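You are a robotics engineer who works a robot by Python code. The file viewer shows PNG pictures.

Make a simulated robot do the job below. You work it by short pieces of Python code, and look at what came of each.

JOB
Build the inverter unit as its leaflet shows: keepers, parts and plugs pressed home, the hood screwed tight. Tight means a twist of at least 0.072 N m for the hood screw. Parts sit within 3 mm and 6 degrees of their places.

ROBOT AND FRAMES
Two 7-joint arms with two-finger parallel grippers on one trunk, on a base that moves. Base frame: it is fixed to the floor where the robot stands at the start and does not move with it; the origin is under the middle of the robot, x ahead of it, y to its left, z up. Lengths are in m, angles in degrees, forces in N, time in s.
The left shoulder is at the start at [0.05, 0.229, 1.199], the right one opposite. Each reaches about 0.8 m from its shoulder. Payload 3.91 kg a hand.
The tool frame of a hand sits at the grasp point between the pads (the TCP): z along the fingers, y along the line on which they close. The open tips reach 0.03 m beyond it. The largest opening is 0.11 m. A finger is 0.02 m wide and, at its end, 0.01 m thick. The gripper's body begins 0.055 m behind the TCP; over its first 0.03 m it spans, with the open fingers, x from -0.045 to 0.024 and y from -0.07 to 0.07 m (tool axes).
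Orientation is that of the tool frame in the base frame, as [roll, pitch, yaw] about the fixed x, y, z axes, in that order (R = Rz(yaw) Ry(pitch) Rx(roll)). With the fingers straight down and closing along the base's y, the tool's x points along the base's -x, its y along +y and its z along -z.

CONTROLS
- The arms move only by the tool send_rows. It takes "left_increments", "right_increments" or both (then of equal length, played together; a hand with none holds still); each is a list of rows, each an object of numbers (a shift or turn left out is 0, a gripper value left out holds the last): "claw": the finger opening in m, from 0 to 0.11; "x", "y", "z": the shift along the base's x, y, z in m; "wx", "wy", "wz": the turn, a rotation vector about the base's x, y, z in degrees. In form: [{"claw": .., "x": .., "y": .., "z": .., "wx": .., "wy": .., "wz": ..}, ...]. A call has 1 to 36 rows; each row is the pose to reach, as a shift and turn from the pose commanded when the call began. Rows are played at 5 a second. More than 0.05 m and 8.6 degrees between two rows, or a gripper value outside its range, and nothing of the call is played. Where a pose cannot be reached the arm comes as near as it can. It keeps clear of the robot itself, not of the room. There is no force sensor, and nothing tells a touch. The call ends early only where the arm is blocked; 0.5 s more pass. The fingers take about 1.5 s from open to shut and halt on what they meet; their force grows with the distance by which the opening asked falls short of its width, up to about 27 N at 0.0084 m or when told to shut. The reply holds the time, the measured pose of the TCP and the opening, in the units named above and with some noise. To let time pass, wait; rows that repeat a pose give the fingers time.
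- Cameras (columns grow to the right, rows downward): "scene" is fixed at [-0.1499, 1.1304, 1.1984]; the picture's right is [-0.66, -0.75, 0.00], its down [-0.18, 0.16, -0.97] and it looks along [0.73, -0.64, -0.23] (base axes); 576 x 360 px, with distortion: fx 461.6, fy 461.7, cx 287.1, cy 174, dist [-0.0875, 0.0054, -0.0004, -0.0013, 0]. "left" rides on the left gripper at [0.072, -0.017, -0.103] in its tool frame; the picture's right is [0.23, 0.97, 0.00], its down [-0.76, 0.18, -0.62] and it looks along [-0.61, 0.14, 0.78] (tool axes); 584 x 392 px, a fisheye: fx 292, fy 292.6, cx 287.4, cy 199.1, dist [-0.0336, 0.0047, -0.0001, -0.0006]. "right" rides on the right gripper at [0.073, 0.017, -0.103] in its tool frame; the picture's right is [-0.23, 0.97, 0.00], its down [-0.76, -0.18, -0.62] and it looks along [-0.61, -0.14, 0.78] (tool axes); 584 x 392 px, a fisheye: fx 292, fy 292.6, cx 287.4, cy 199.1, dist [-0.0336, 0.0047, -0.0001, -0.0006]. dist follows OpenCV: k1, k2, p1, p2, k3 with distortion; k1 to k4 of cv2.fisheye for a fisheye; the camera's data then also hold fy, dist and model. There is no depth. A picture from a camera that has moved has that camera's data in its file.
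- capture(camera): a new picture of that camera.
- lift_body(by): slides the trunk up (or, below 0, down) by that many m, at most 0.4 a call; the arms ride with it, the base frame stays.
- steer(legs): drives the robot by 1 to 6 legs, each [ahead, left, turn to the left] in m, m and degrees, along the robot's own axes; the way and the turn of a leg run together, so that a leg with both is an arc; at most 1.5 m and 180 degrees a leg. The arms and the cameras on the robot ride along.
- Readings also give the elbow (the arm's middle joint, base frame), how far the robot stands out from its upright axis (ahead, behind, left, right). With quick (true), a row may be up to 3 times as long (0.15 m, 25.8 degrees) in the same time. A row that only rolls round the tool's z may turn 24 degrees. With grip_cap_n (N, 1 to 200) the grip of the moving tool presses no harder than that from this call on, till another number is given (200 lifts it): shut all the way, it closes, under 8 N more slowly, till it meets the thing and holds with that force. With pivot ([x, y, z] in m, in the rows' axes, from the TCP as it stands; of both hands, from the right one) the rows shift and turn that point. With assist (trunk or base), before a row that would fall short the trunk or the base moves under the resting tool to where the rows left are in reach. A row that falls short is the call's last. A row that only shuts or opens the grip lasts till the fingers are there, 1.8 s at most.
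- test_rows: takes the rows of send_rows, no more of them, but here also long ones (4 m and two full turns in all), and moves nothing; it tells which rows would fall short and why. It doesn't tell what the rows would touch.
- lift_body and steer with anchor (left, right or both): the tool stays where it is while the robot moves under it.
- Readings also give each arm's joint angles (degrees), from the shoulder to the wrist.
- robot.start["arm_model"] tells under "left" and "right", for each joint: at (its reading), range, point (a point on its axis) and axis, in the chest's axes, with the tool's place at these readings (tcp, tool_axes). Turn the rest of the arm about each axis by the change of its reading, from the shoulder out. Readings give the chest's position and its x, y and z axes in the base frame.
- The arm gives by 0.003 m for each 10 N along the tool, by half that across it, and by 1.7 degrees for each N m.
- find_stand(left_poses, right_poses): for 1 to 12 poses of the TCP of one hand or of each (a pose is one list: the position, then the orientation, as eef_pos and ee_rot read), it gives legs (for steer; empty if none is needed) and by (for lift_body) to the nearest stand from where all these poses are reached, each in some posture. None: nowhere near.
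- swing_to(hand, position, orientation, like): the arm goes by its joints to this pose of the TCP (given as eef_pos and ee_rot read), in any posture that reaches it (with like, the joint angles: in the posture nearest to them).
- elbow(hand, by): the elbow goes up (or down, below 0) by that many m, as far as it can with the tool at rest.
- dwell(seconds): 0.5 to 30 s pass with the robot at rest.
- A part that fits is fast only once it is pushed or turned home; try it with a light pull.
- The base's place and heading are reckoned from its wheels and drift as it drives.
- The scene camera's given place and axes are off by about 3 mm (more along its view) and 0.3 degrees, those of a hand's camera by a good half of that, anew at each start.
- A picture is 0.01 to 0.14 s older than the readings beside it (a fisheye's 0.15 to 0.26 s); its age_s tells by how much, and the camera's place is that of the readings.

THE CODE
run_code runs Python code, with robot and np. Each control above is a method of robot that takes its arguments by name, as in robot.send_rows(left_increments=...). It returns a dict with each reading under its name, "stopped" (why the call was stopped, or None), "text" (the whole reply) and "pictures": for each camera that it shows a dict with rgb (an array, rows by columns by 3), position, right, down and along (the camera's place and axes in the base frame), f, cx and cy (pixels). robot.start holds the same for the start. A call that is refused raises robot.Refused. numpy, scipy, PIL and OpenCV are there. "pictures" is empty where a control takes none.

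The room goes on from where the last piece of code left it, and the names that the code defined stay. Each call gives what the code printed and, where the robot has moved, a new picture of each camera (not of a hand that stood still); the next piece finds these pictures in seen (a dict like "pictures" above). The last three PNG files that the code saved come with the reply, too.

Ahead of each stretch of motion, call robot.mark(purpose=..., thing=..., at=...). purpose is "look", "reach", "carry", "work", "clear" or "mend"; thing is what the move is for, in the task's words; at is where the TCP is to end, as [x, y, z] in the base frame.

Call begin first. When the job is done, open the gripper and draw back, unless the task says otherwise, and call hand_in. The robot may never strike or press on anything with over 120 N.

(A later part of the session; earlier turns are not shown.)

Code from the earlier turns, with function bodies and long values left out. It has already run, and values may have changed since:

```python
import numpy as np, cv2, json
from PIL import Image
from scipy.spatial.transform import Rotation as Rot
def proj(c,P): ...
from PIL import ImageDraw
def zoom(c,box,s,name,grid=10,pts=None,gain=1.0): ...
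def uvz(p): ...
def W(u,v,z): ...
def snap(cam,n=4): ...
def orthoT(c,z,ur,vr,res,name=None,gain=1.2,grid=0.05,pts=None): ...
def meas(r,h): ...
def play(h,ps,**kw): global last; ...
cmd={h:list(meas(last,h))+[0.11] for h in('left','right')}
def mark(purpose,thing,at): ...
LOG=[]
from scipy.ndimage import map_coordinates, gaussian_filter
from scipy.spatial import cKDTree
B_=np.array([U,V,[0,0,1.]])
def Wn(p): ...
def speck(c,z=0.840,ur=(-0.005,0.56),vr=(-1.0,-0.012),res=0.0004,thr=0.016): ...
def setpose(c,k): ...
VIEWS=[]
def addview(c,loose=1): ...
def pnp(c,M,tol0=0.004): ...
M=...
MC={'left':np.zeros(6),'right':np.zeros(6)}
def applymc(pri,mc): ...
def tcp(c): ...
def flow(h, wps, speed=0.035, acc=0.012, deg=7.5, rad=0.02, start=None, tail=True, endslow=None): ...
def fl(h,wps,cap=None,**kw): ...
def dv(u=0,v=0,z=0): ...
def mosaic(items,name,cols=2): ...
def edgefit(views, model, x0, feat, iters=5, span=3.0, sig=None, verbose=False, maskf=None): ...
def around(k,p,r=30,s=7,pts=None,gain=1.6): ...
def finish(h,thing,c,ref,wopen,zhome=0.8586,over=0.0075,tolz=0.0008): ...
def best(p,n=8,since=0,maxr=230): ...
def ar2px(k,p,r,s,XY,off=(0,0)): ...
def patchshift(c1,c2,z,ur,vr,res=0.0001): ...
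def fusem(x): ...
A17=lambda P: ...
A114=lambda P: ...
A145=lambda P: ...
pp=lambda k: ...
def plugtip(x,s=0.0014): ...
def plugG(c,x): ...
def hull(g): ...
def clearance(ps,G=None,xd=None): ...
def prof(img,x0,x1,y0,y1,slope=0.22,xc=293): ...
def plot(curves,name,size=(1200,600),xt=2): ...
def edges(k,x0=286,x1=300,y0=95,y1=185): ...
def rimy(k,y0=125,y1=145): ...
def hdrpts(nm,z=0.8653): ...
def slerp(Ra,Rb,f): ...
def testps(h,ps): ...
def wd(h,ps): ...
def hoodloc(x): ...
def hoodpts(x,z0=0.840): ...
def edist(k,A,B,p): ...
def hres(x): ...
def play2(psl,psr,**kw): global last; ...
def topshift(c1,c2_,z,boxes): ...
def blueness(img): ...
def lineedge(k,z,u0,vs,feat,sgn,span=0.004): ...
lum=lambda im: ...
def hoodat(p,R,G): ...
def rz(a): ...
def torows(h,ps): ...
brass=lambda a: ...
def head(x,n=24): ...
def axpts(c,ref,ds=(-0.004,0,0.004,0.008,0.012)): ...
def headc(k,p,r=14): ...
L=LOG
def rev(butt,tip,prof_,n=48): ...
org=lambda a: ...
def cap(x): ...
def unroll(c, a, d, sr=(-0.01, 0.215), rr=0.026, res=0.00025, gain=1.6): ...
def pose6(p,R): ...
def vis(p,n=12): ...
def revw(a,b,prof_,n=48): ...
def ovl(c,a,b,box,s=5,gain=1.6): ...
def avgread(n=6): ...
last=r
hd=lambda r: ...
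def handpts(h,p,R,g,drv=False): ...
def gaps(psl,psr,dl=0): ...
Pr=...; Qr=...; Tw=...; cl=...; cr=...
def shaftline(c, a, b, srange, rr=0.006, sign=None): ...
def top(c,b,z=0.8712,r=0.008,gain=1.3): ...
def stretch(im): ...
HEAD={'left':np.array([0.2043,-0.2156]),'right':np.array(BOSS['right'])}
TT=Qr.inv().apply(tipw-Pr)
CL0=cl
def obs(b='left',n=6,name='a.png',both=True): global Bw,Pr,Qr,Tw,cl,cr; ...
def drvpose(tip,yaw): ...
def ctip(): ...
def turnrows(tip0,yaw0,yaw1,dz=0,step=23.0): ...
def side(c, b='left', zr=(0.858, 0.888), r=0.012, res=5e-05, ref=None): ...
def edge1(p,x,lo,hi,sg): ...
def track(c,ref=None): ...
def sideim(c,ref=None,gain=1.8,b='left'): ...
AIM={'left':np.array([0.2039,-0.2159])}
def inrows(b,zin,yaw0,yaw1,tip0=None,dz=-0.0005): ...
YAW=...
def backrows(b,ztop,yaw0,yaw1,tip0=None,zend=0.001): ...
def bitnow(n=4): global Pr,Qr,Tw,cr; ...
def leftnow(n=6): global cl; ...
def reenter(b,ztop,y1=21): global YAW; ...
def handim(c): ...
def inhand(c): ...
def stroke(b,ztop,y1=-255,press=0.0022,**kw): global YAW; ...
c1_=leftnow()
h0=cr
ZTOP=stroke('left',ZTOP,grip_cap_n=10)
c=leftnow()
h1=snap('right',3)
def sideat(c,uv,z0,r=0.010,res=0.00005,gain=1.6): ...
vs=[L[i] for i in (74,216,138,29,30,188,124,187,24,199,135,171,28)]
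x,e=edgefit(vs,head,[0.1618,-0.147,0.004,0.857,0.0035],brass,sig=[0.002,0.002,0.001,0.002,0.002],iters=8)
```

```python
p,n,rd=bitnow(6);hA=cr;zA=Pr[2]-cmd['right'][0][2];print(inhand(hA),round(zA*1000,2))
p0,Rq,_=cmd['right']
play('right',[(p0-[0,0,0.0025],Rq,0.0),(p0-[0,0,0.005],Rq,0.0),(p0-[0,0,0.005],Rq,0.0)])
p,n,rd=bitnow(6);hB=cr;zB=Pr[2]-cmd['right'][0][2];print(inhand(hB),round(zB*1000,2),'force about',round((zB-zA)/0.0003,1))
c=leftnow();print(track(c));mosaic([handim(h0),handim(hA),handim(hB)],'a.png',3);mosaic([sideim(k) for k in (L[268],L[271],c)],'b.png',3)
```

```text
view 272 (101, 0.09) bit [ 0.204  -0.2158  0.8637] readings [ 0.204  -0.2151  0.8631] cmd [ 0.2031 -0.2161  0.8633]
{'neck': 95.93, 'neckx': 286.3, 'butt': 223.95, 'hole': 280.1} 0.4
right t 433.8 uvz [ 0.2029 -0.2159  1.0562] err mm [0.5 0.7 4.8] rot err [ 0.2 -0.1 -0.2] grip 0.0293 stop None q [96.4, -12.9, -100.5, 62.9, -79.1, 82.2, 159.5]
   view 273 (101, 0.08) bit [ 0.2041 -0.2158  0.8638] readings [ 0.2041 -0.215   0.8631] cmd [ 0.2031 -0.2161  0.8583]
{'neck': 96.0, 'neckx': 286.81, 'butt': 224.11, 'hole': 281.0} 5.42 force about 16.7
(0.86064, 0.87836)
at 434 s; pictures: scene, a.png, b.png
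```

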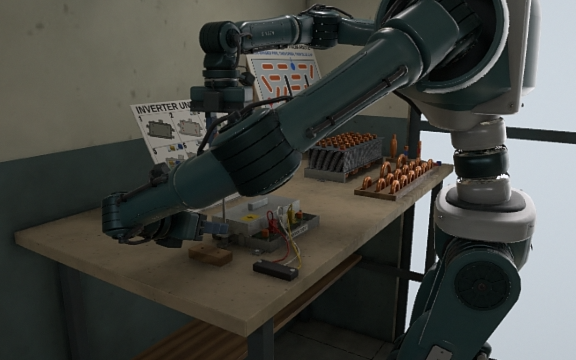

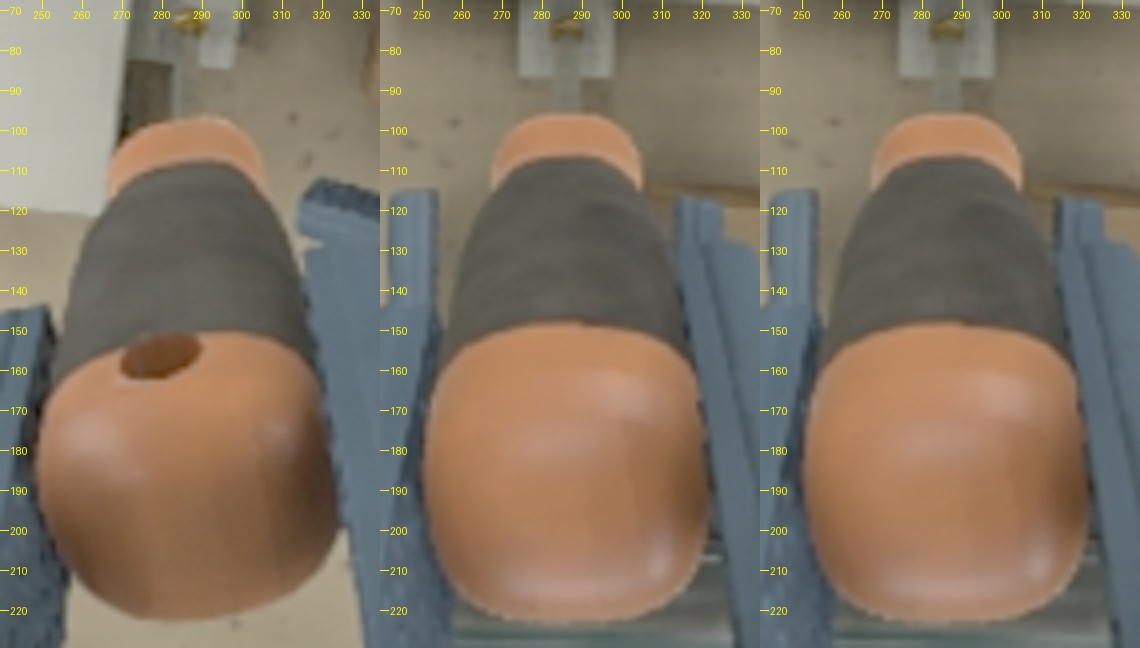

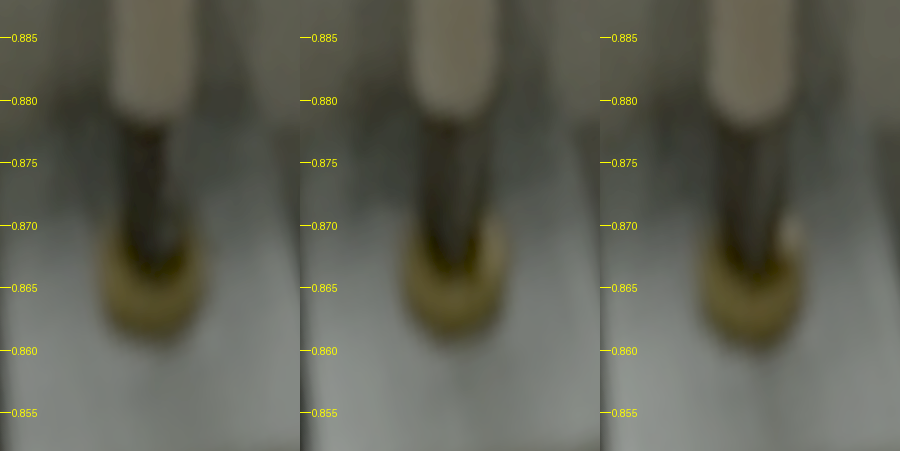

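```python
for i in (262,265,268,270,271,274):
    k=L[i];k['q']=speck(k);k['pri']={n:CL0[n] for n in('position','right','down','along')};q=pnp(k,M);print(i,q[:2],track(k,ref=k))
print([(i,track(L[i],ref=L[i])) for i in (251,253,255,259)])
def etop(c,z,b='left'): return orthoT(c,z,(HEAD[b][0]-0.015,HEAD[b][0]+0.015),(HEAD[b][1]-0.018,HEAD[b][1]+0.016),0.00008,gain=1.6,grid=0.005,pts=[HEAD[b]+0.004*np.array([np.cos(t),np.sin(t)]) for t in np.linspace(0,6.28,12,endpoint=False)])
mosaic([etop(L[i],0.8641) for i in (220,221,246,271,247,252,254,272)],'a.png',4)
```

```text
262 (65, 0.09) (0.86202, 0.88019)
265 (70, 0.09) (0.86195, 0.87962)
268 (65, 0.08) (0.86159, 0.87897)
270 (62, 0.1) (0.86158, 0.88352)
271 (62, 0.1) (0.86121, 0.87894)
274 (66, 0.1) (0.86118, 0.87887)
[(251, (0.86196, 0.8829)), (253, (0.86197, 0.88173)), (255, (0.86208, 0.88131)), (259, (0.86197, 0.88081))]
at 434 s; pictures: a.png
```

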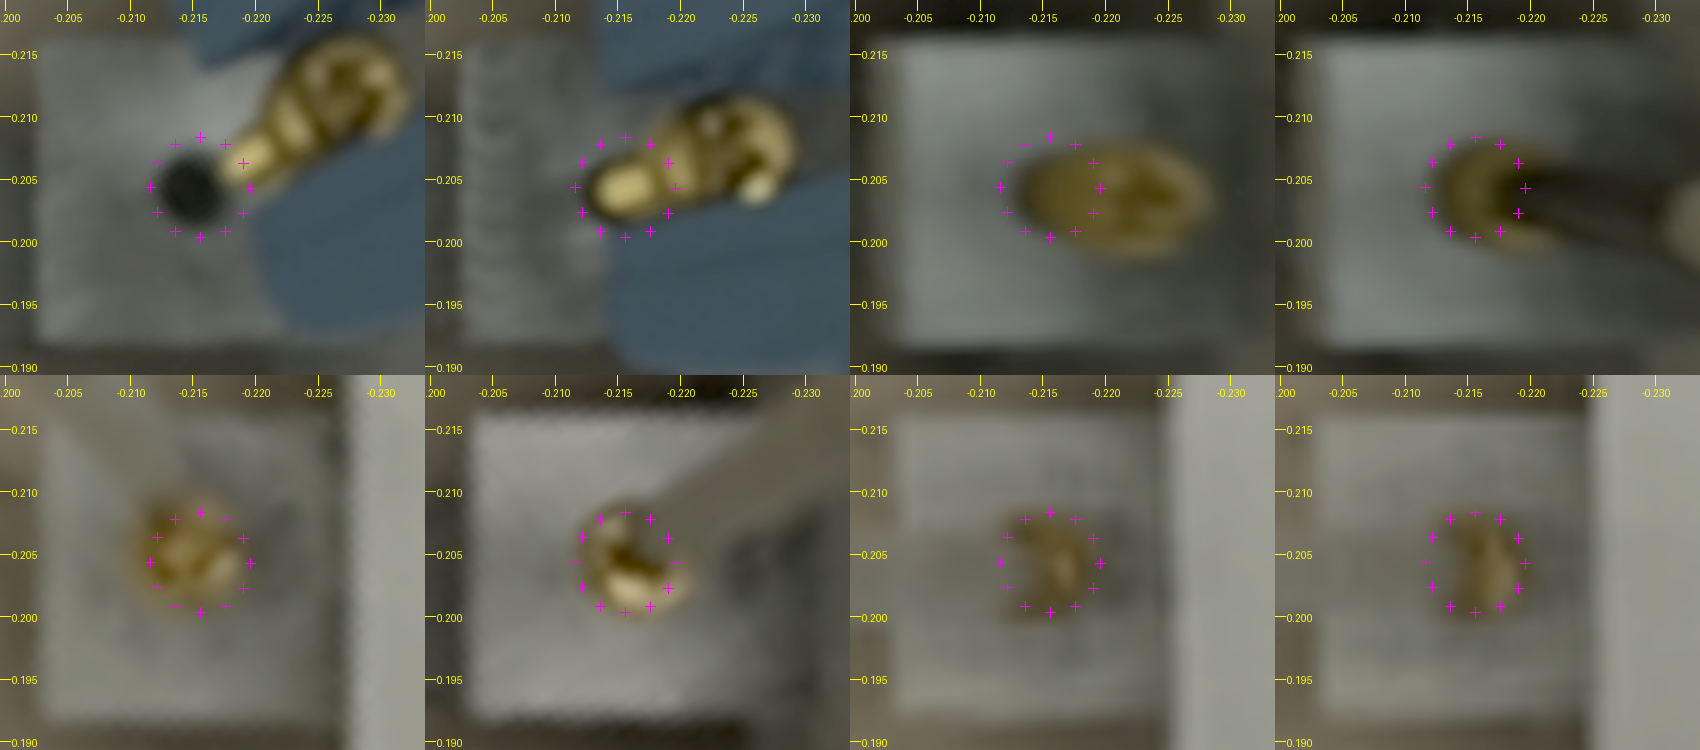

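```python
TT0=TT.copy();PA,QA=tcp(hA);TT=QA.inv().apply(W(0.2041,-0.2154,0.8659)-PA);print('TT',TT.round(4),TT0.round(4))
p0,Rq,_=cmd['right'];p1=p0+[0,0,0.024]
mark('clear','left hood screw',p1)
fl('right',[(p1,None,None)],speed=0.012,acc=0.006,endslow=0.006)
obs();print(inhand(cr),track(cl,ref=cl))
for c_ in (cl,cr):
    o,e,im=shaftline(c_,Pr+Qr.apply([0,0,TT[2]-0.2058]),Tw,(0.15,0.21));print(c_['h'],(B_@e).round(2));print((o*1000).round(2).T);c_['un']=im
mosaic([stretch(cl['un']),stretch(cr['un']),etop(cl,0.8649)],'b.png',3)
```

```text
TT [-0.0007 -0.0009  0.1909] [-0.0003 -0.0008  0.1931]
right t 435.0 uvz [ 0.2028 -0.2127  1.0762] err mm [0.4 3.9 0.8] rot err [ 0.1 -0.1 -0.2] grip 0.0293 stop None q [98.2, -13.2, -99.1, 62.2, -77.8, 84.1, 159.1]
  view 275 right (97, 0.08, array([0.32, 0.43, 0.21]))   tip [ 0.2032 -0.2145  1.0453] tip-cmd mm [ 0.8  2.1 -0.1] deg [ 0.08 -0.04 -0.16]
  view 276 left (64, 0.1, array([0.22, 0.14, 0.17]))   tip [ 0.2061 -0.1811  0.8925] tip-cmd mm [ 0.4 -0.5 -0.8] deg [ 0.42 -0.37 -0.27]
bit by camera [ 0.2041 -0.2134  0.8844] by readings [ 0.2038 -0.2117  0.8853] cmd [ 0.2032 -0.2157  0.8845]
{'neck': 95.83, 'neckx': 286.25, 'butt': 221.98, 'hole': 278.4} (0.86147, 0.88122)
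left [ 0.99 -0.15  0.  ]
[[ 1.525e+02  1.575e+02  1.625e+02  1.675e+02  1.725e+02  1.775e+02
   1.825e+02  1.875e+02  1.925e+02  1.975e+02  2.025e+02  2.075e+02]
 [ 1.800e-01  1.400e-01  1.300e-01  1.000e-01  9.000e-02  4.000e-02
   4.000e-02 -1.400e-01  8.000e-02  2.000e-02  4.000e-02  5.100e-01]
 [ 5.500e+00  5.560e+00  5.570e+00  5.670e+00  5.660e+00  5.740e+00
   5.810e+00  5.280e+00  6.460e+00  5.850e+00  5.220e+00  2.150e+00]]
right [-1.   -0.04 -0.  ]
[[ 1.525e+02  1.575e+02  1.625e+02  1.675e+02  1.725e+02  1.775e+02
   1.825e+02  1.875e+02  1.925e+02  1.975e+02  2.025e+02  2.075e+02]
 [ 9.700e-01  9.000e-02 -1.200e-01 -1.200e-01 -1.000e-02  1.100e-01
   4.000e-02  1.000e-01  3.400e-01  1.400e-01  1.600e-01  1.500e-01]
 [ 4.780e+00  5.890e+00  6.030e+00  6.150e+00  6.070e+00  5.880e+00
   6.010e+00  5.870e+00  6.840e+00  6.640e+00  6.570e+00  5.940e+00]]
at 435 s; pictures: scene, right, a.png, b.png
```

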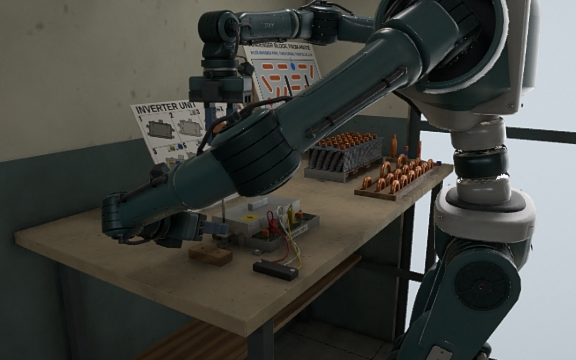

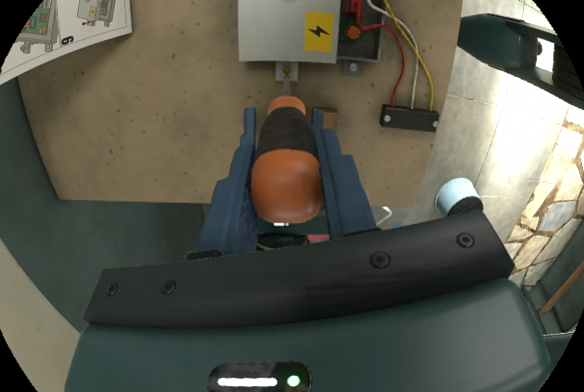

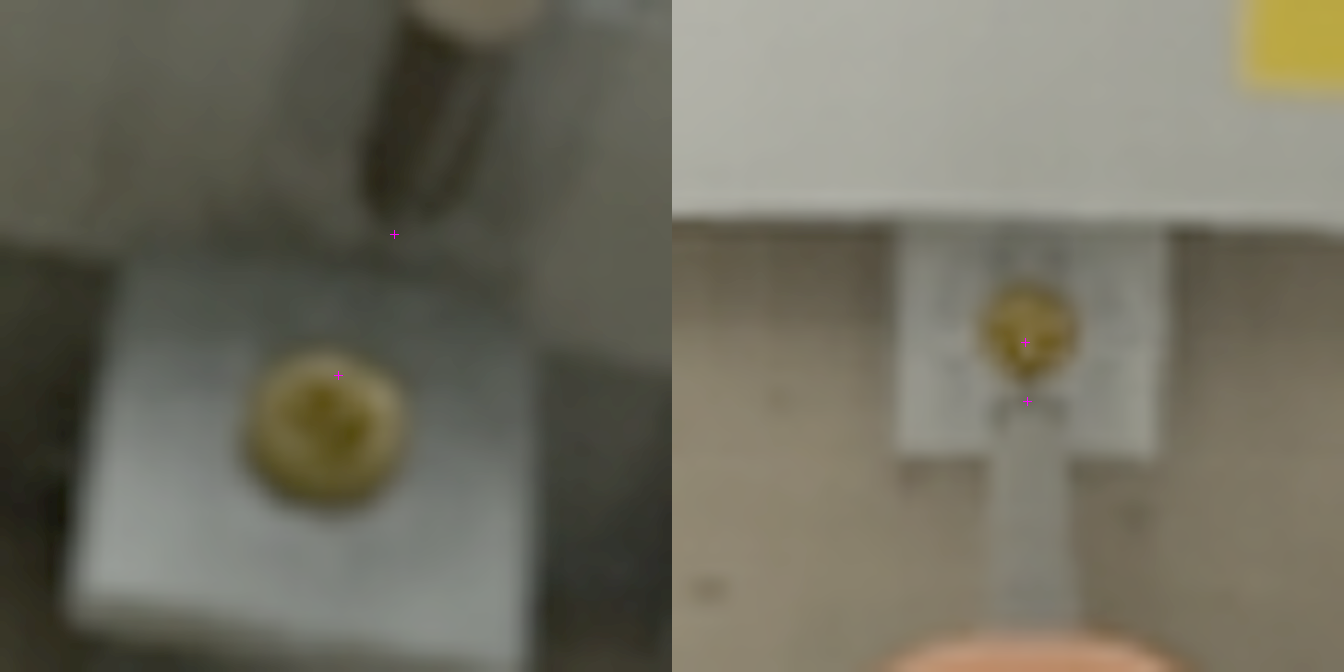

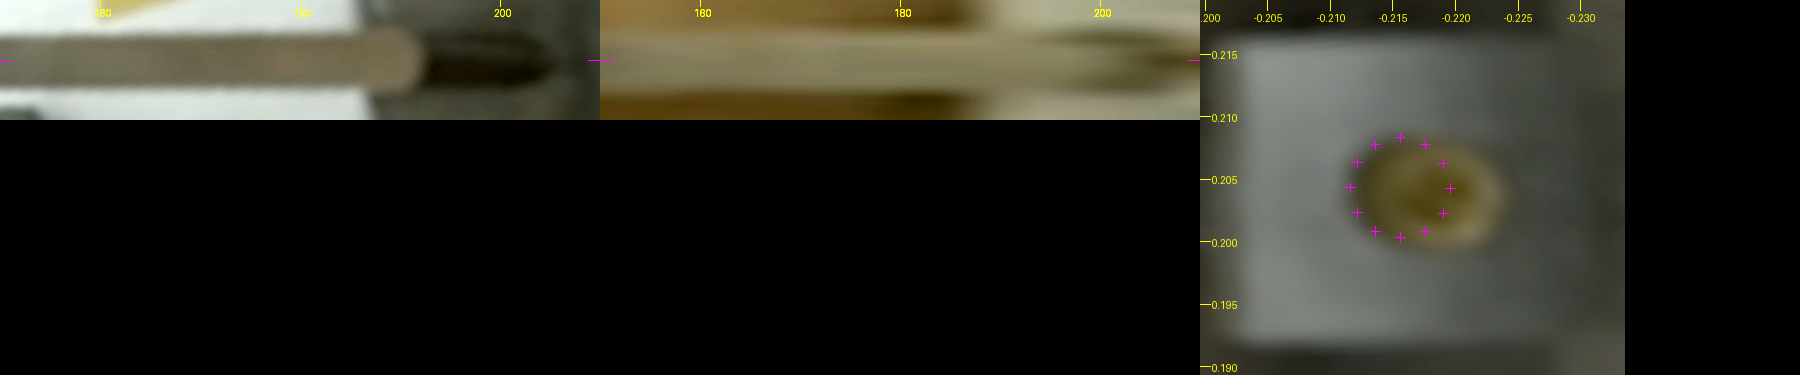

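```python
AIM['right']=HEAD['right']-np.array([0.0006,0.0008])
t0=ctip();Rq=cmd['right'][1]
tr=flow('right',[(W(0.2035,-0.2157,0.928),None,None),(W(*AIM['right'],0.928),None,None),(W(*AIM['right'],0.885),None,None)],start=(t0,Rq,0.0),speed=0.022,acc=0.008,rad=0.03,endslow=0.005,tail=False)
n=len(tr);k=np.arange(n-2);v=np.minimum(np.minimum(10*(k+1),10*(n-2-k)),22);f=np.r_[np.cumsum(v)/v.sum(),1,1]
ps=[drvpose(p,YAW+(55-YAW)*x) for (p,_,_),x in zip(tr,f)];ps+=ps[-1:]
print(n,310*np.diff(f).max())
for (p,R,g) in ps: print(uvz(p+R.apply(TT)).round(3),end='')
print(gaps([tuple(cmd['left'])],ps))
if testps('right',ps):
    mark('carry','screwdriver to the right hood screw',ps[-1][0])
    play('right',ps,quick=True);YAW=55
    p,n,rd=bitnow(8);print(inhand(cr))
    mosaic([around(cr,(*HEAD['right'],0.8715),28,12,pts=proj(cr,[Tw,W(*HEAD['right'],0.8715)]),gain=1.8),stretch(top(cr,HEAD['right'],z=0.8705))],'a.png',2)
```

```text
18 21.049382716049408
[ 0.203 -0.216  0.892][ 0.203 -0.216  0.908][ 0.204 -0.222  0.924][ 0.204 -0.239  0.928][ 0.204 -0.261  0.928][ 0.204 -0.283  0.928][ 0.204 -0.305  0.928][ 0.204 -0.326  0.928][ 0.204 -0.348  0.928][ 0.204 -0.37   0.928][ 0.204 -0.392  0.928][ 0.205 -0.413  0.928][ 0.205 -0.434  0.927][ 0.205 -0.446  0.918][ 0.205 -0.448  0.904][ 0.205 -0.448  0.892][ 0.205 -0.448  0.886][ 0.205 -0.448  0.885][ 0.205 -0.448  0.885][43, 43, 52, 68, 87, 107, 128, 148, 169, 190, 211, 233, 254, 265, 267, 267, 267, 266, 266]
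every row is in reach
right t 438.9 uvz [ 0.2066 -0.4471  1.0748] err mm [ 3.   0.7 -1.1] rot err [-0.  -0.1 -0.1] grip 0.0293 stop None q [90.1, 31.8, -87.1, 109.3, -88.9, 92.9, -147.5]
   view 277 (65, 0.11) bit [ 0.2066 -0.4473  0.8863] readings [ 0.2081 -0.4473  0.8839] cmd [ 0.2048 -0.4478  0.885 ]
{'neck': 95.99, 'neckx': 286.22, 'butt': 222.82, 'hole': 282.6}
at 439 s; pictures: scene, right, a.png
```

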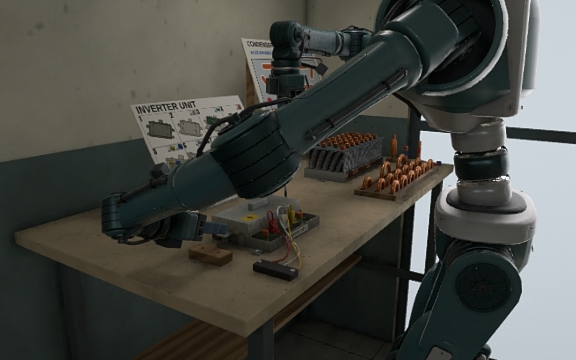

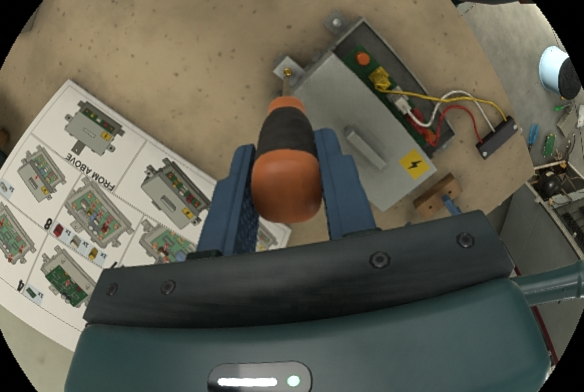

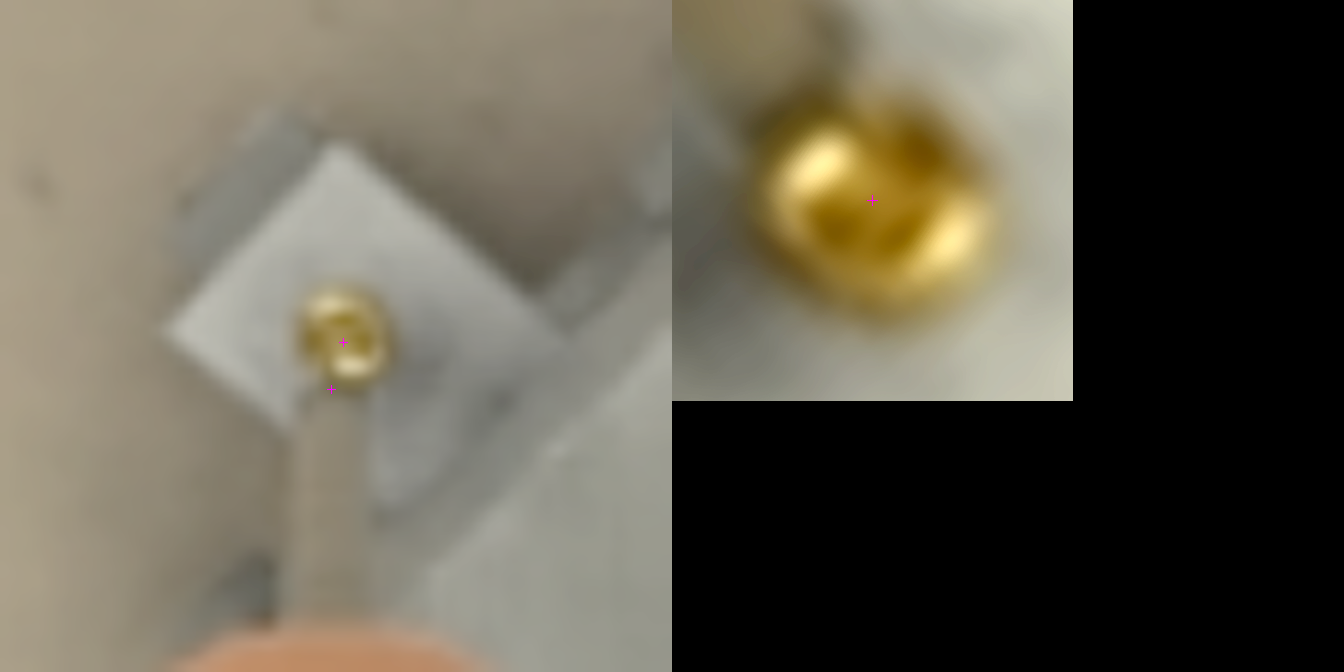

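```python
HEAD['right']=np.array([0.2052,-0.4472]);ZTOP=0.8715
AIM['right']=AIM['right']+0.8*(HEAD['right']-p[:2])
p1=drvpose(W(*AIM['right'],ZTOP+0.0012),YAW)[0]
mark('work','right hood screw',p1)
fl('right',[(p1,None,None)],speed=0.006,acc=0.004,endslow=0.003)
p,n,rd=bitnow();e=HEAD['right']-p[:2];print('aim error',(e*1000).round(1));hov=cr
if n>40 and np.linalg.norm(e)<0.003:
    AIM['right']=AIM['right']+0.8*e
    def stroke(b,ztop,y1=-255,press=0.0022,**kw):
        global YAW
        ps=inrows(b,ztop-0.0027-press,YAW,y1,dz=-0.0007*(YAW-y1)/360);ps+=ps[-1:]
        assert testps('right',ps)
        play('right',ps,**kw);ztop-=0.0007*(YAW-6-y1)/360;YAW=y1;return ztop
    ZTOP=stroke('right',ZTOP,press=0.0018)+0.0001
    p,n,rd=bitnow();print(inhand(cr))
    mosaic([around(c_,(*HEAD['right'],0.8715),28,8,pts=proj(c_,[W(*HEAD['right'],0.8715)]),gain=1.8) for c_ in (hov,cr)]+[handim(cr)],'a.png',3)
```

```text
right t 440.1 uvz [ 0.2032 -0.4463  1.0635] err mm [ 0.7  1.4 -0.1] rot err [-0.  -0.1 -0.2] grip 0.0293 stop None q [88.9, 31.9, -87.9, 109.9, -90.4, 91.8, -147.0]
   view 278 (64, 0.11) bit [ 0.2051 -0.4469  0.8731] readings [ 0.2046 -0.4465  0.8726] cmd [ 0.2037 -0.4477  0.8727]
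aim error [ 0.1 -0.3]
every row is in reach
right t 444.2 uvz [ 0.2041 -0.4476  1.0597] err mm [1.1 1.3 2.4] rot err [-0.1 -0.2 -0.3] grip 0.0291 stop None q [85.0, 31.7, -84.8, 109.6, -93.3, 94.1, 162.8]
   view 279 (100, 0.11) bit [ 0.2054 -0.4474  0.8685] readings [ 0.2053 -0.4473  0.8688] cmd [ 0.2038 -0.448   0.8664]
{'neck': 96.56, 'neckx': 286.46, 'butt': 222.55, 'hole': 278.6}
at 444 s; pictures: scene, right, a.png
```

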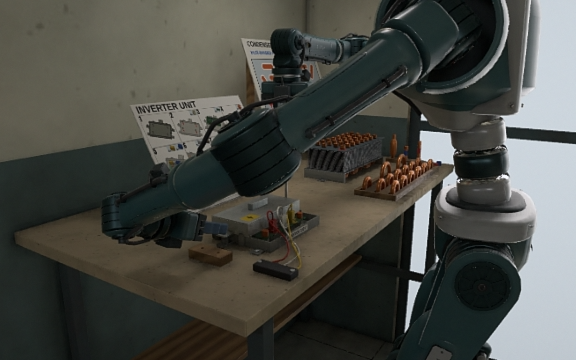

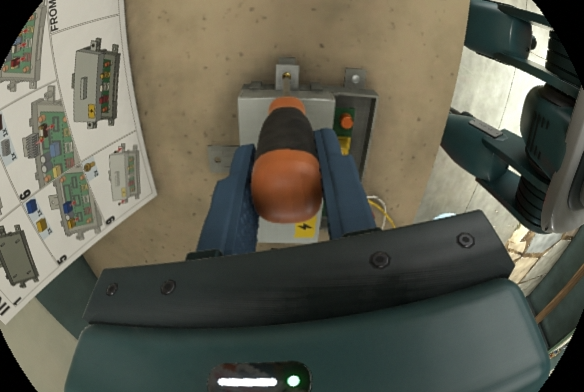

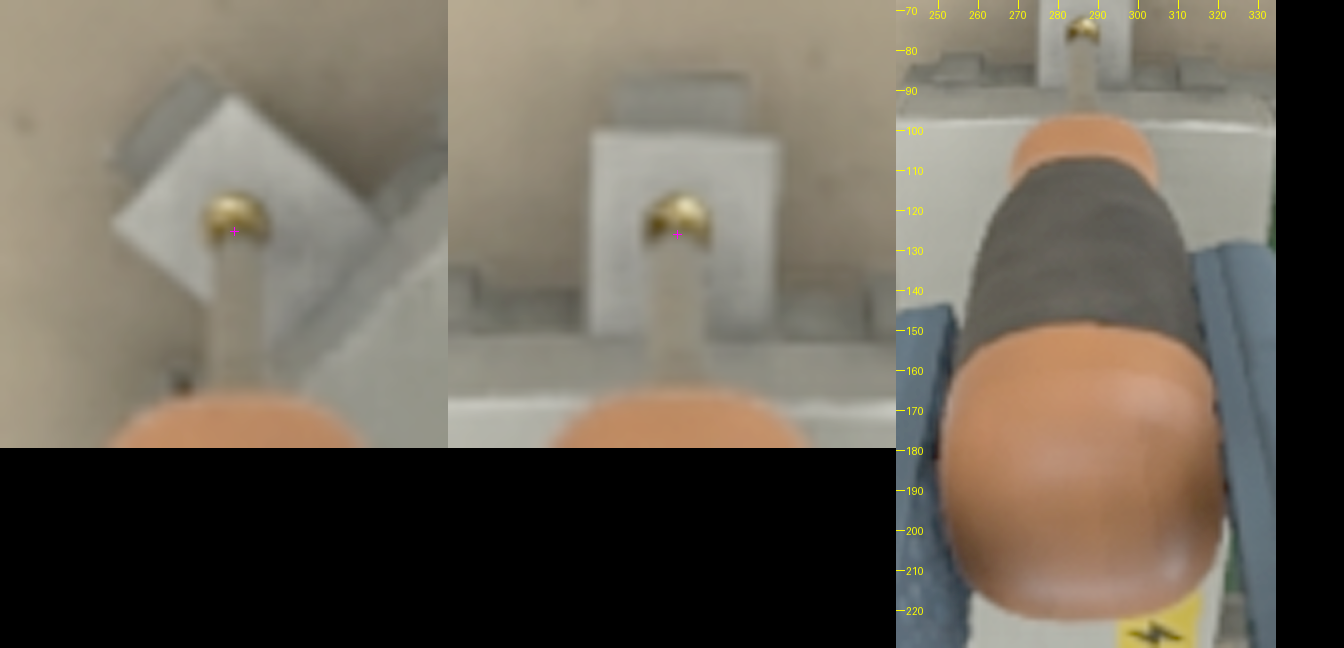

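```python
def cycle(b,n):
    global ZTOP
    ims=[]
    for k in range(n):
        reenter(b,ZTOP)
        ZTOP=stroke(b,ZTOP,press=0.0018)
        p,m,rd=bitnow();ih=inhand(cr);print('DEPTH',p[2],'expected',round(ZTOP-0.0026,4),ih,last['right_grip_width']);ims.append(handim(cr))
        if abs(p[2]-(ZTOP-0.0026))>0.001 or np.linalg.norm(p[:2]-HEAD[b])>0.0015 or abs(last['right_grip_width']-0.0292)>0.0005: print('unexpected: stop');break
    mosaic(ims,'a.png',4)
print(ZTOP);cycle('right',2)
```

```text
0.8710088888888889
every row is in reach
right t 447.9 uvz [ 0.2039 -0.4462  1.0616] err mm [ 1.1  1.1 -1.4] rot err [ 0.2  0.3 -0.4] grip 0.0291 stop None q [86.5, 31.7, -86.5, 109.4, -92.0, 92.4, -113.2]
   view 280 (116, 0.08) bit [ 0.2047 -0.4458  0.8719] readings [ 0.2043 -0.4461  0.8707] cmd [ 0.2038 -0.448   0.872 ]
   aim error mm [ 0.5 -1.4]
every row is in reach
right t 451.5 uvz [ 0.2053 -0.4492  1.0581] err mm [1.9 0.8 1.2] rot err [ 0.  -0.   0.1] grip 0.0291 stop None q [83.0, 31.9, -82.9, 109.8, -94.5, 95.2, 162.0]
   view 281 (6, 0.3) bit [ 0.2074 -0.4503  0.8695] readings [ 0.206  -0.4483  0.8672] cmd [ 0.2042 -0.4491  0.866 ]
DEPTH 0.8695 expected 0.8679 {'neck': 96.75, 'neckx': 286.74, 'butt': 222.66, 'hole': 276.8} 0.0291
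unexpected: stop
at 451 s; pictures: scene, a.png
```

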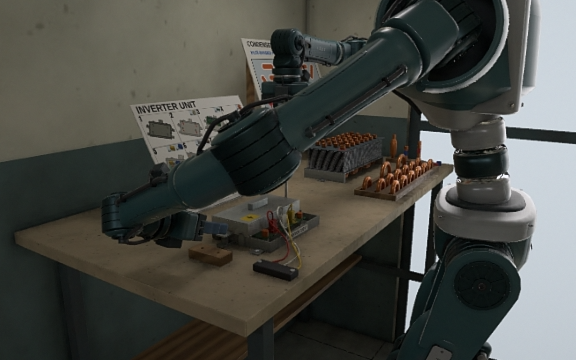

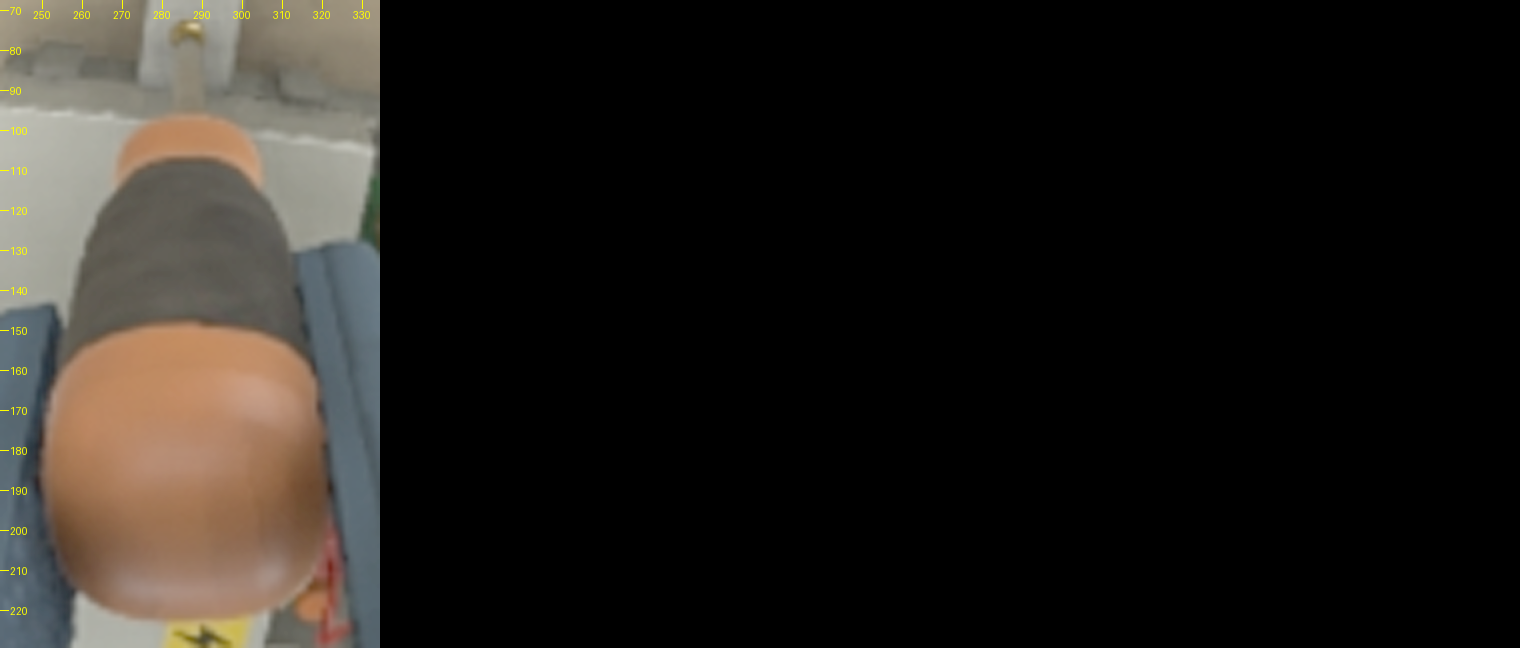

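```python
def locate(c):
    base=c['pri2'];P,Q=meas(c['r'],'right');ax=Q.apply([0,0,1]);Mw=Wn(M);bestk=None
    for d in np.arange(-20,20.1,0.25):
        Rr_=Rot.from_rotvec(ax*np.radians(d));k=dict(c);k['position']=P+Rr_.apply(base['position']-P)
        for n_ in('right','down','along'): k[n_]=Rr_.apply(base[n_])
        Q2=proj(k,Mw);t=cKDTree(Q2);dd=np.concatenate([Q2[j]-c['q'][i] for i,j in enumerate(t.query_ball_point(c['q'],5)) if len(j)])
        s=(np.linalg.norm(dd[:,None]-dd[None],axis=2)<0.9).sum(1).max()
        if bestk is None or s>bestk[0]: bestk=(s,d,k)
    c['pri2']={n_:bestk[2][n_] for n_ in('position','right','down','along')};setpose(c,c['pri2']);return pnp(c,M),bestk[1]
def bitnow(n=4):
    global cr,Pr,Qr,Tw
    c=snap('right',n);c.pop('rs');c['cmd']=list(cmd['right']);c['h']='right';c['r']={k:v for k,v in last.items() if k!='pictures'};LOG.append(c)
    addview(c);VIEWS.pop();c['pri2']=applymc(c['pri'],MC['right']);q,d=locate(c)
    cr=c;Pr,Qr=tcp(c);Tw=Pr+Qr.apply(TT);m=meas(last,'right');rd=uvz(m[0]+m[1].apply(TT))
    print('   view',len(LOG)-1,q[:2],'lag',d,'bit',uvz(Tw),'readings',rd,'cmd',uvz(ctip()));return uvz(Tw),q[0],rd
p,m,rd=bitnow();print(round(ZTOP-0.0026,4),inhand(cr))
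mosaic([around(cr,(*HEAD['right'],0.8715),28,8,pts=proj(cr,[W(*HEAD['right'],0.8715)]),gain=1.8),handim(cr)],'a.png',2)
```

```text
view 282 (97, 0.11) lag -5.5 bit [ 0.206  -0.4477  0.8679] readings [ 0.206  -0.4483  0.8672] cmd [ 0.2042 -0.4491  0.866 ]
0.8679 {'neck': 96.72, 'neckx': 286.78, 'butt': 222.64, 'hole': 276.9}
at 451 s; pictures: a.png
```

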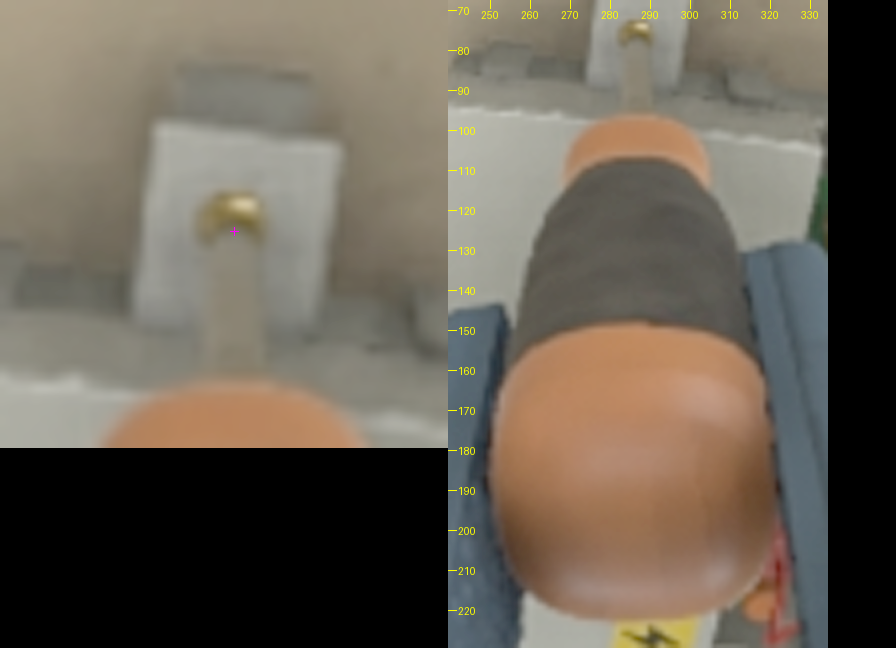

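```python
def shafty(c):
    P,Q=tcp(c);o,e,im=shaftline(c,P+Q.apply([0,0,TT[2]-0.2058]),P+Q.apply(TT),(0.16,0.19));return round(float(np.median(o[:,1])*(Q.inv().apply(e)[1])*1000),2)
print([(i,shafty(L[i])) for i in (272,275,277,278,279,280,282)])
cycle('right',3);print([(i,shafty(L[i])) for i in range(283,len(L))])
```

```text
[(272, 0.08), (275, 0.01), (277, -0.02), (278, -0.15), (279, 0.2), (280, 0.09), (282, 0.85)]
every row is in reach
right t 455.0 uvz [ 0.2049 -0.447   1.064 ] err mm [1.7 1.4 1.6] rot err [-0.2  0.1 -0.1] grip 0.0291 stop None q [86.8, 31.6, -85.9, 109.4, -91.6, 93.3, -113.4]
   view 283 (114, 0.09) lag 0.0 bit [ 0.2046 -0.4479  0.8729] readings [ 0.2053 -0.4482  0.8731] cmd [ 0.2042 -0.4491  0.8715]
   aim error mm [0.6 0.7]
every row is in reach
right t 458.7 uvz [ 0.2049 -0.4481  1.0579] err mm [1.  1.3 1.5] rot err [-0.   0.  -0.4] grip 0.0291 stop None q [80.9, 31.6, -80.6, 109.6, -95.7, 97.0, 162.3]
   view 284 (98, 0.11) lag -0.75 bit [ 0.2058 -0.4482  0.8671] readings [ 0.2056 -0.4472  0.867 ] cmd [ 0.2046 -0.4485  0.8654]
DEPTH 0.8671 expected 0.8674 {'neck': 97.01, 'neckx': 286.76, 'butt': 222.68, 'hole': 276.6} 0.0291
every row is in reach
right t 462.2 uvz [ 0.2036 -0.4468  1.0625] err mm [-0.1  1.1  0.6] rot err [0.1 0.2 0.1] grip 0.0291 stop None q [85.3, 31.7, -84.8, 109.5, -92.7, 93.8, -113.6]
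   view 285 (109, 0.08) lag 0.75 bit [ 0.2045 -0.4471  0.8732] readings [ 0.204  -0.4469  0.8716] cmd [ 0.2046 -0.4485  0.871 ]
   aim error mm [ 0.7 -0.1]
every row is in reach
right t 465.8 uvz [ 0.2046 -0.4488  1.0576] err mm [0.1 0.7 1.7] rot err [-0.2 -0.1 -0.2] grip 0.0291 stop None q [79.9, 31.1, -79.0, 109.4, -96.3, 98.4, 162.0]
   view 286 (98, 0.11) lag -4.5 bit [ 0.2061 -0.448   0.8665] readings [ 0.2055 -0.4486  0.8667] cmd [ 0.2052 -0.4486  0.8649]
DEPTH 0.8665 expected 0.8668 {'neck': 96.96, 'neckx': 286.69, 'butt': 222.94, 'hole': 281.1} 0.0291
every row is in reach
right t 469.2 uvz [ 0.2036 -0.4489  1.0605] err mm [-0.6 -0.9 -0.9] rot err [ 0.2  0.  -0.2] grip 0.0291 stop None q [84.3, 31.8, -83.6, 109.5, -93.3, 94.7, -113.6]
   view 287 (112, 0.09) lag 0.5 bit [ 0.2056 -0.4464  0.8716] readings [ 0.2047 -0.4488  0.8696] cmd [ 0.2052 -0.4486  0.8704]
   aim error mm [-0.4 -0.8]
every row is in reach
right t 472.8 uvz [ 0.2036 -0.448   1.0558] err mm [-0.5  2.1  0.5] rot err [ 0.  -0.  -0.3] grip 0.0291 stop None q [78.6, 31.2, -77.6, 109.6, -97.1, 99.2, 162.0]
   view 288 (95, 0.12) lag -6.25 bit [ 0.206  -0.448   0.8658] readings [ 0.2044 -0.4471  0.8649] cmd [ 0.2049 -0.4492  0.8644]
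DEPTH 0.8658 expected 0.8663 {'neck': 96.94, 'neckx': 286.7, 'butt': 223.15, 'hole': 278.2} 0.0291
[(283, 0.35), (284, 0.17), (285, 0.23), (286, 0.69), (287, 0.56), (288, 0.22)]
at 473 s; pictures: scene, a.png
```

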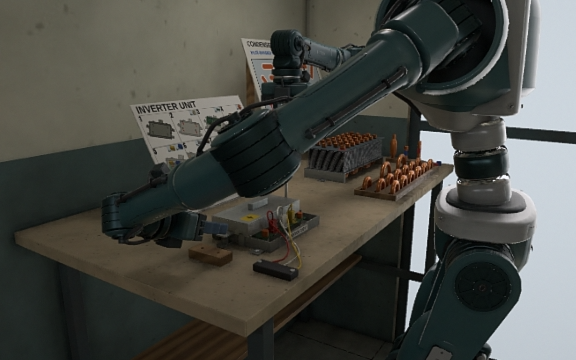

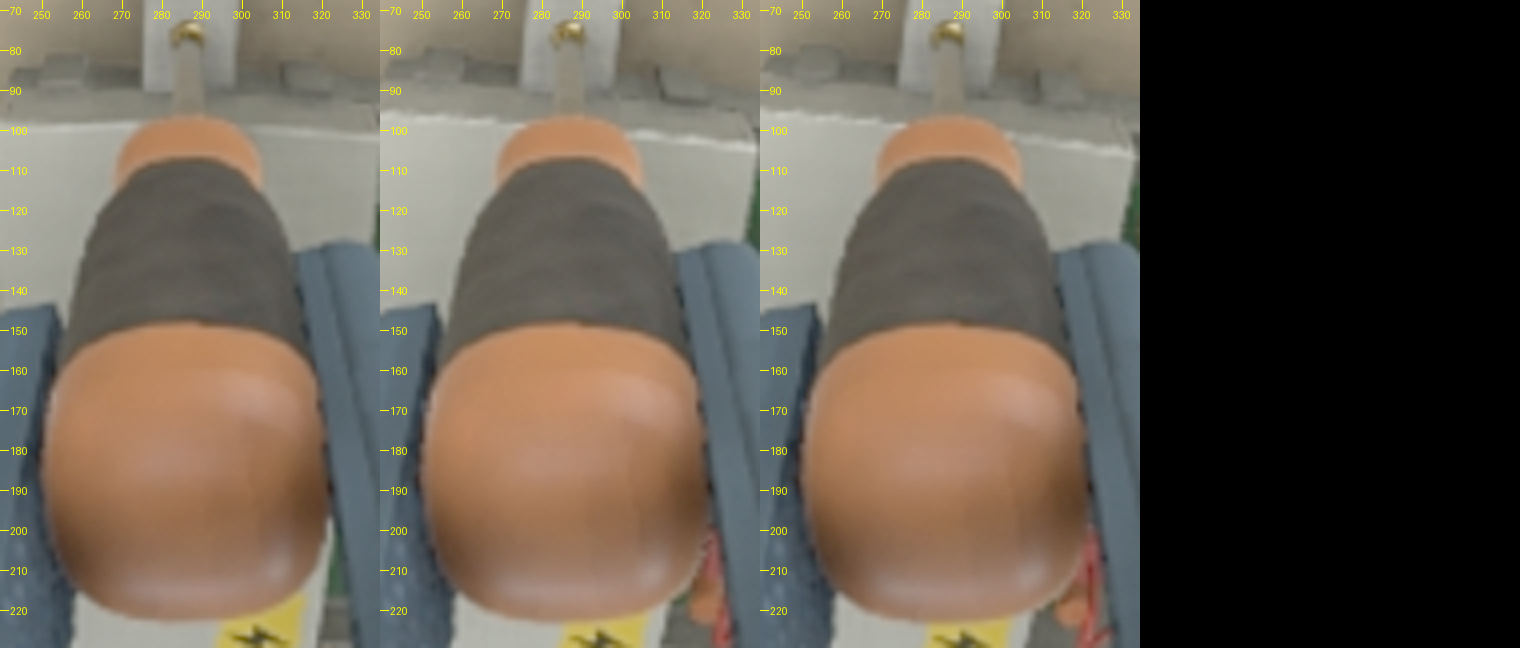

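```python
TT=np.array([-0.0014,-0.0006,0.1905]);AIM['right']=AIM['right']+np.array([-0.0004,0.0004]);hbefore=cr
reenter('right',ZTOP);hov=cr
ZTOP=stroke('right',ZTOP,press=0.002)
p,m,rd=bitnow();print(inhand(cr),last['right_grip_width'],ZTOP)
mosaic([handim(hbefore),handim(hov),handim(cr)],'a.png',3)
```

```text
every row is in reach
right t 476.2 uvz [ 0.2032 -0.4479  1.061 ] err mm [0.2 0.9 0.6] rot err [ 0.1  0.2 -0.3] grip 0.0291 stop None q [84.1, 31.7, -83.0, 109.8, -93.3, 95.1, -113.3]
   view 289 (112, 0.08) lag 0.25 bit [ 0.2048 -0.4466  0.8717] readings [ 0.2041 -0.4475  0.8705] cmd [ 0.2045 -0.4488  0.8699]
   aim error mm [ 0.4 -0.6]
every row is in reach
right t 479.8 uvz [ 0.2077 -0.4488  1.0545] err mm [3.1 2.  0.3] rot err [-0.5 -0.2  0.1] grip 0.0337 stop None q [76.6, 30.6, -75.7, 109.1, -98.6, 101.2, 161.0]
   view 290 (94, 0.12) lag -3.75 bit [ 0.2069 -0.4492  0.8648] readings [ 0.208 -0.449  0.864] cmd [ 0.2048 -0.4493  0.8637]
{'neck': 98.08, 'neckx': 287.19, 'butt': 222.3, 'hole': 291.4} 0.0337 0.868383888888889
at 480 s; pictures: scene, right, a.png
```

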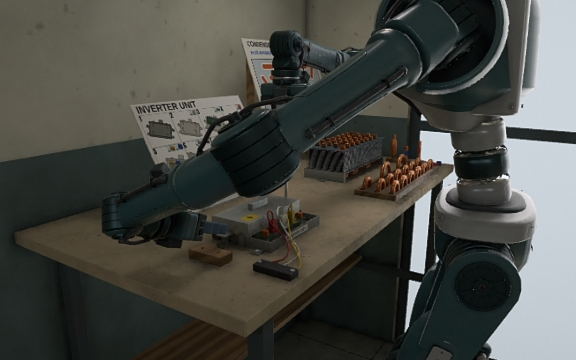

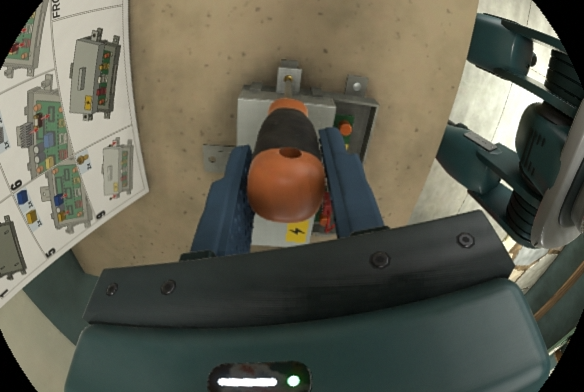

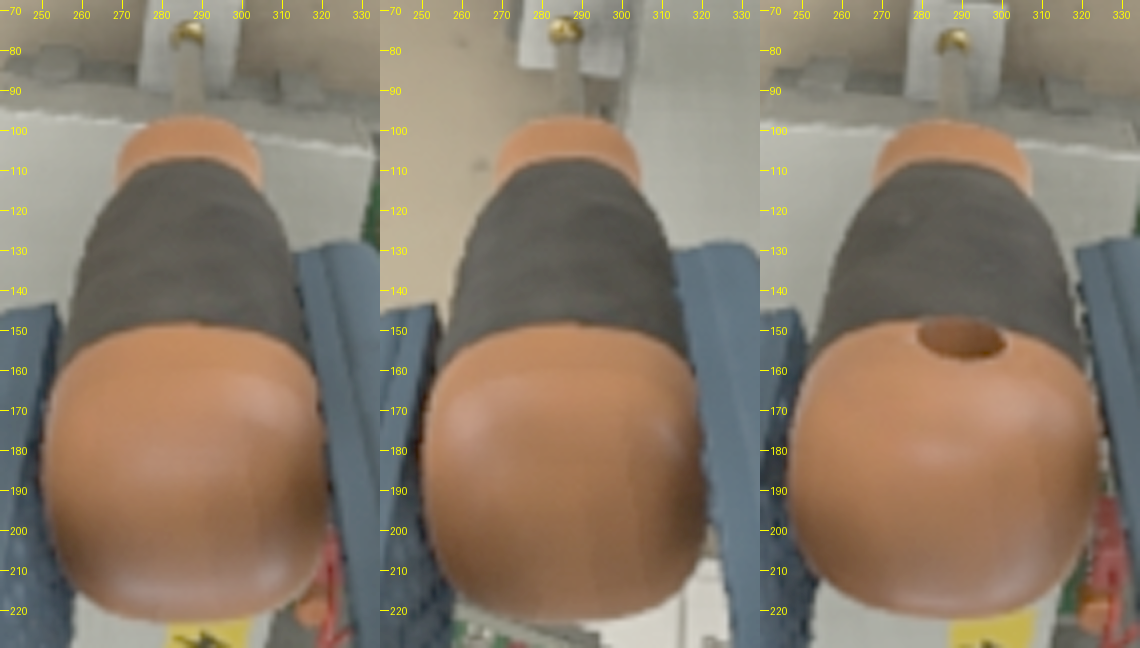

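```python
hslip=cr
p0,Rq,_=cmd['right'];p1=p0+dv(0.001,0.001,0.026)
mark('clear','right hood screw',p1)
fl('right',[(p1,None,None)],speed=0.012,acc=0.006,endslow=0.006)
p,m,rd=bitnow(8);print(inhand(cr),last['right_grip_width'],shafty(cr));CRS=cr
def holeang(c,q):
    P,Q=tcp(c);best_=min(((np.linalg.norm(proj(c,P+Q.apply([0.0145*np.cos(a),0.0145*np.sin(a),z]))[0]-q)),np.degrees(a),z) for a in np.radians(np.arange(-40,40,0.5)) for z in np.arange(-0.006,0.008,0.0005));return np.round(best_,4)
print(holeang(L[243],(280.3,157)),holeang(L[269],(279.5,156.5)),holeang(hslip,(290,152.3)))
mosaic([handim(cr),etop(cr,0.8645,'right'),etop(L[277],0.8645,'right'),etop(L[275],0.8645,'left')],'a.png',4)
```

```text
right t 481.2 uvz [ 0.206  -0.4467  1.0816] err mm [0.4 3.1 1.4] rot err [-0.1 -0.2 -0.1] grip 0.0337 stop None q [83.1, 30.8, -78.0, 109.0, -93.0, 100.1, 162.3]
   view 291 (97, 0.1) lag 0.0 bit [ 0.2075 -0.447   0.8901] readings [ 0.2067 -0.4458  0.8911] cmd [ 0.2058 -0.4483  0.8897]
{'neck': 98.41, 'neckx': 287.38, 'butt': 222.32, 'hole': 288.0} 0.0337 1.14
[1.837e-01 2.500e+00 1.000e-03] [0.1259 1.     0.0015] [1.477e-01 1.800e+01 4.500e-03]
at 481 s; pictures: scene, right, a.png
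```

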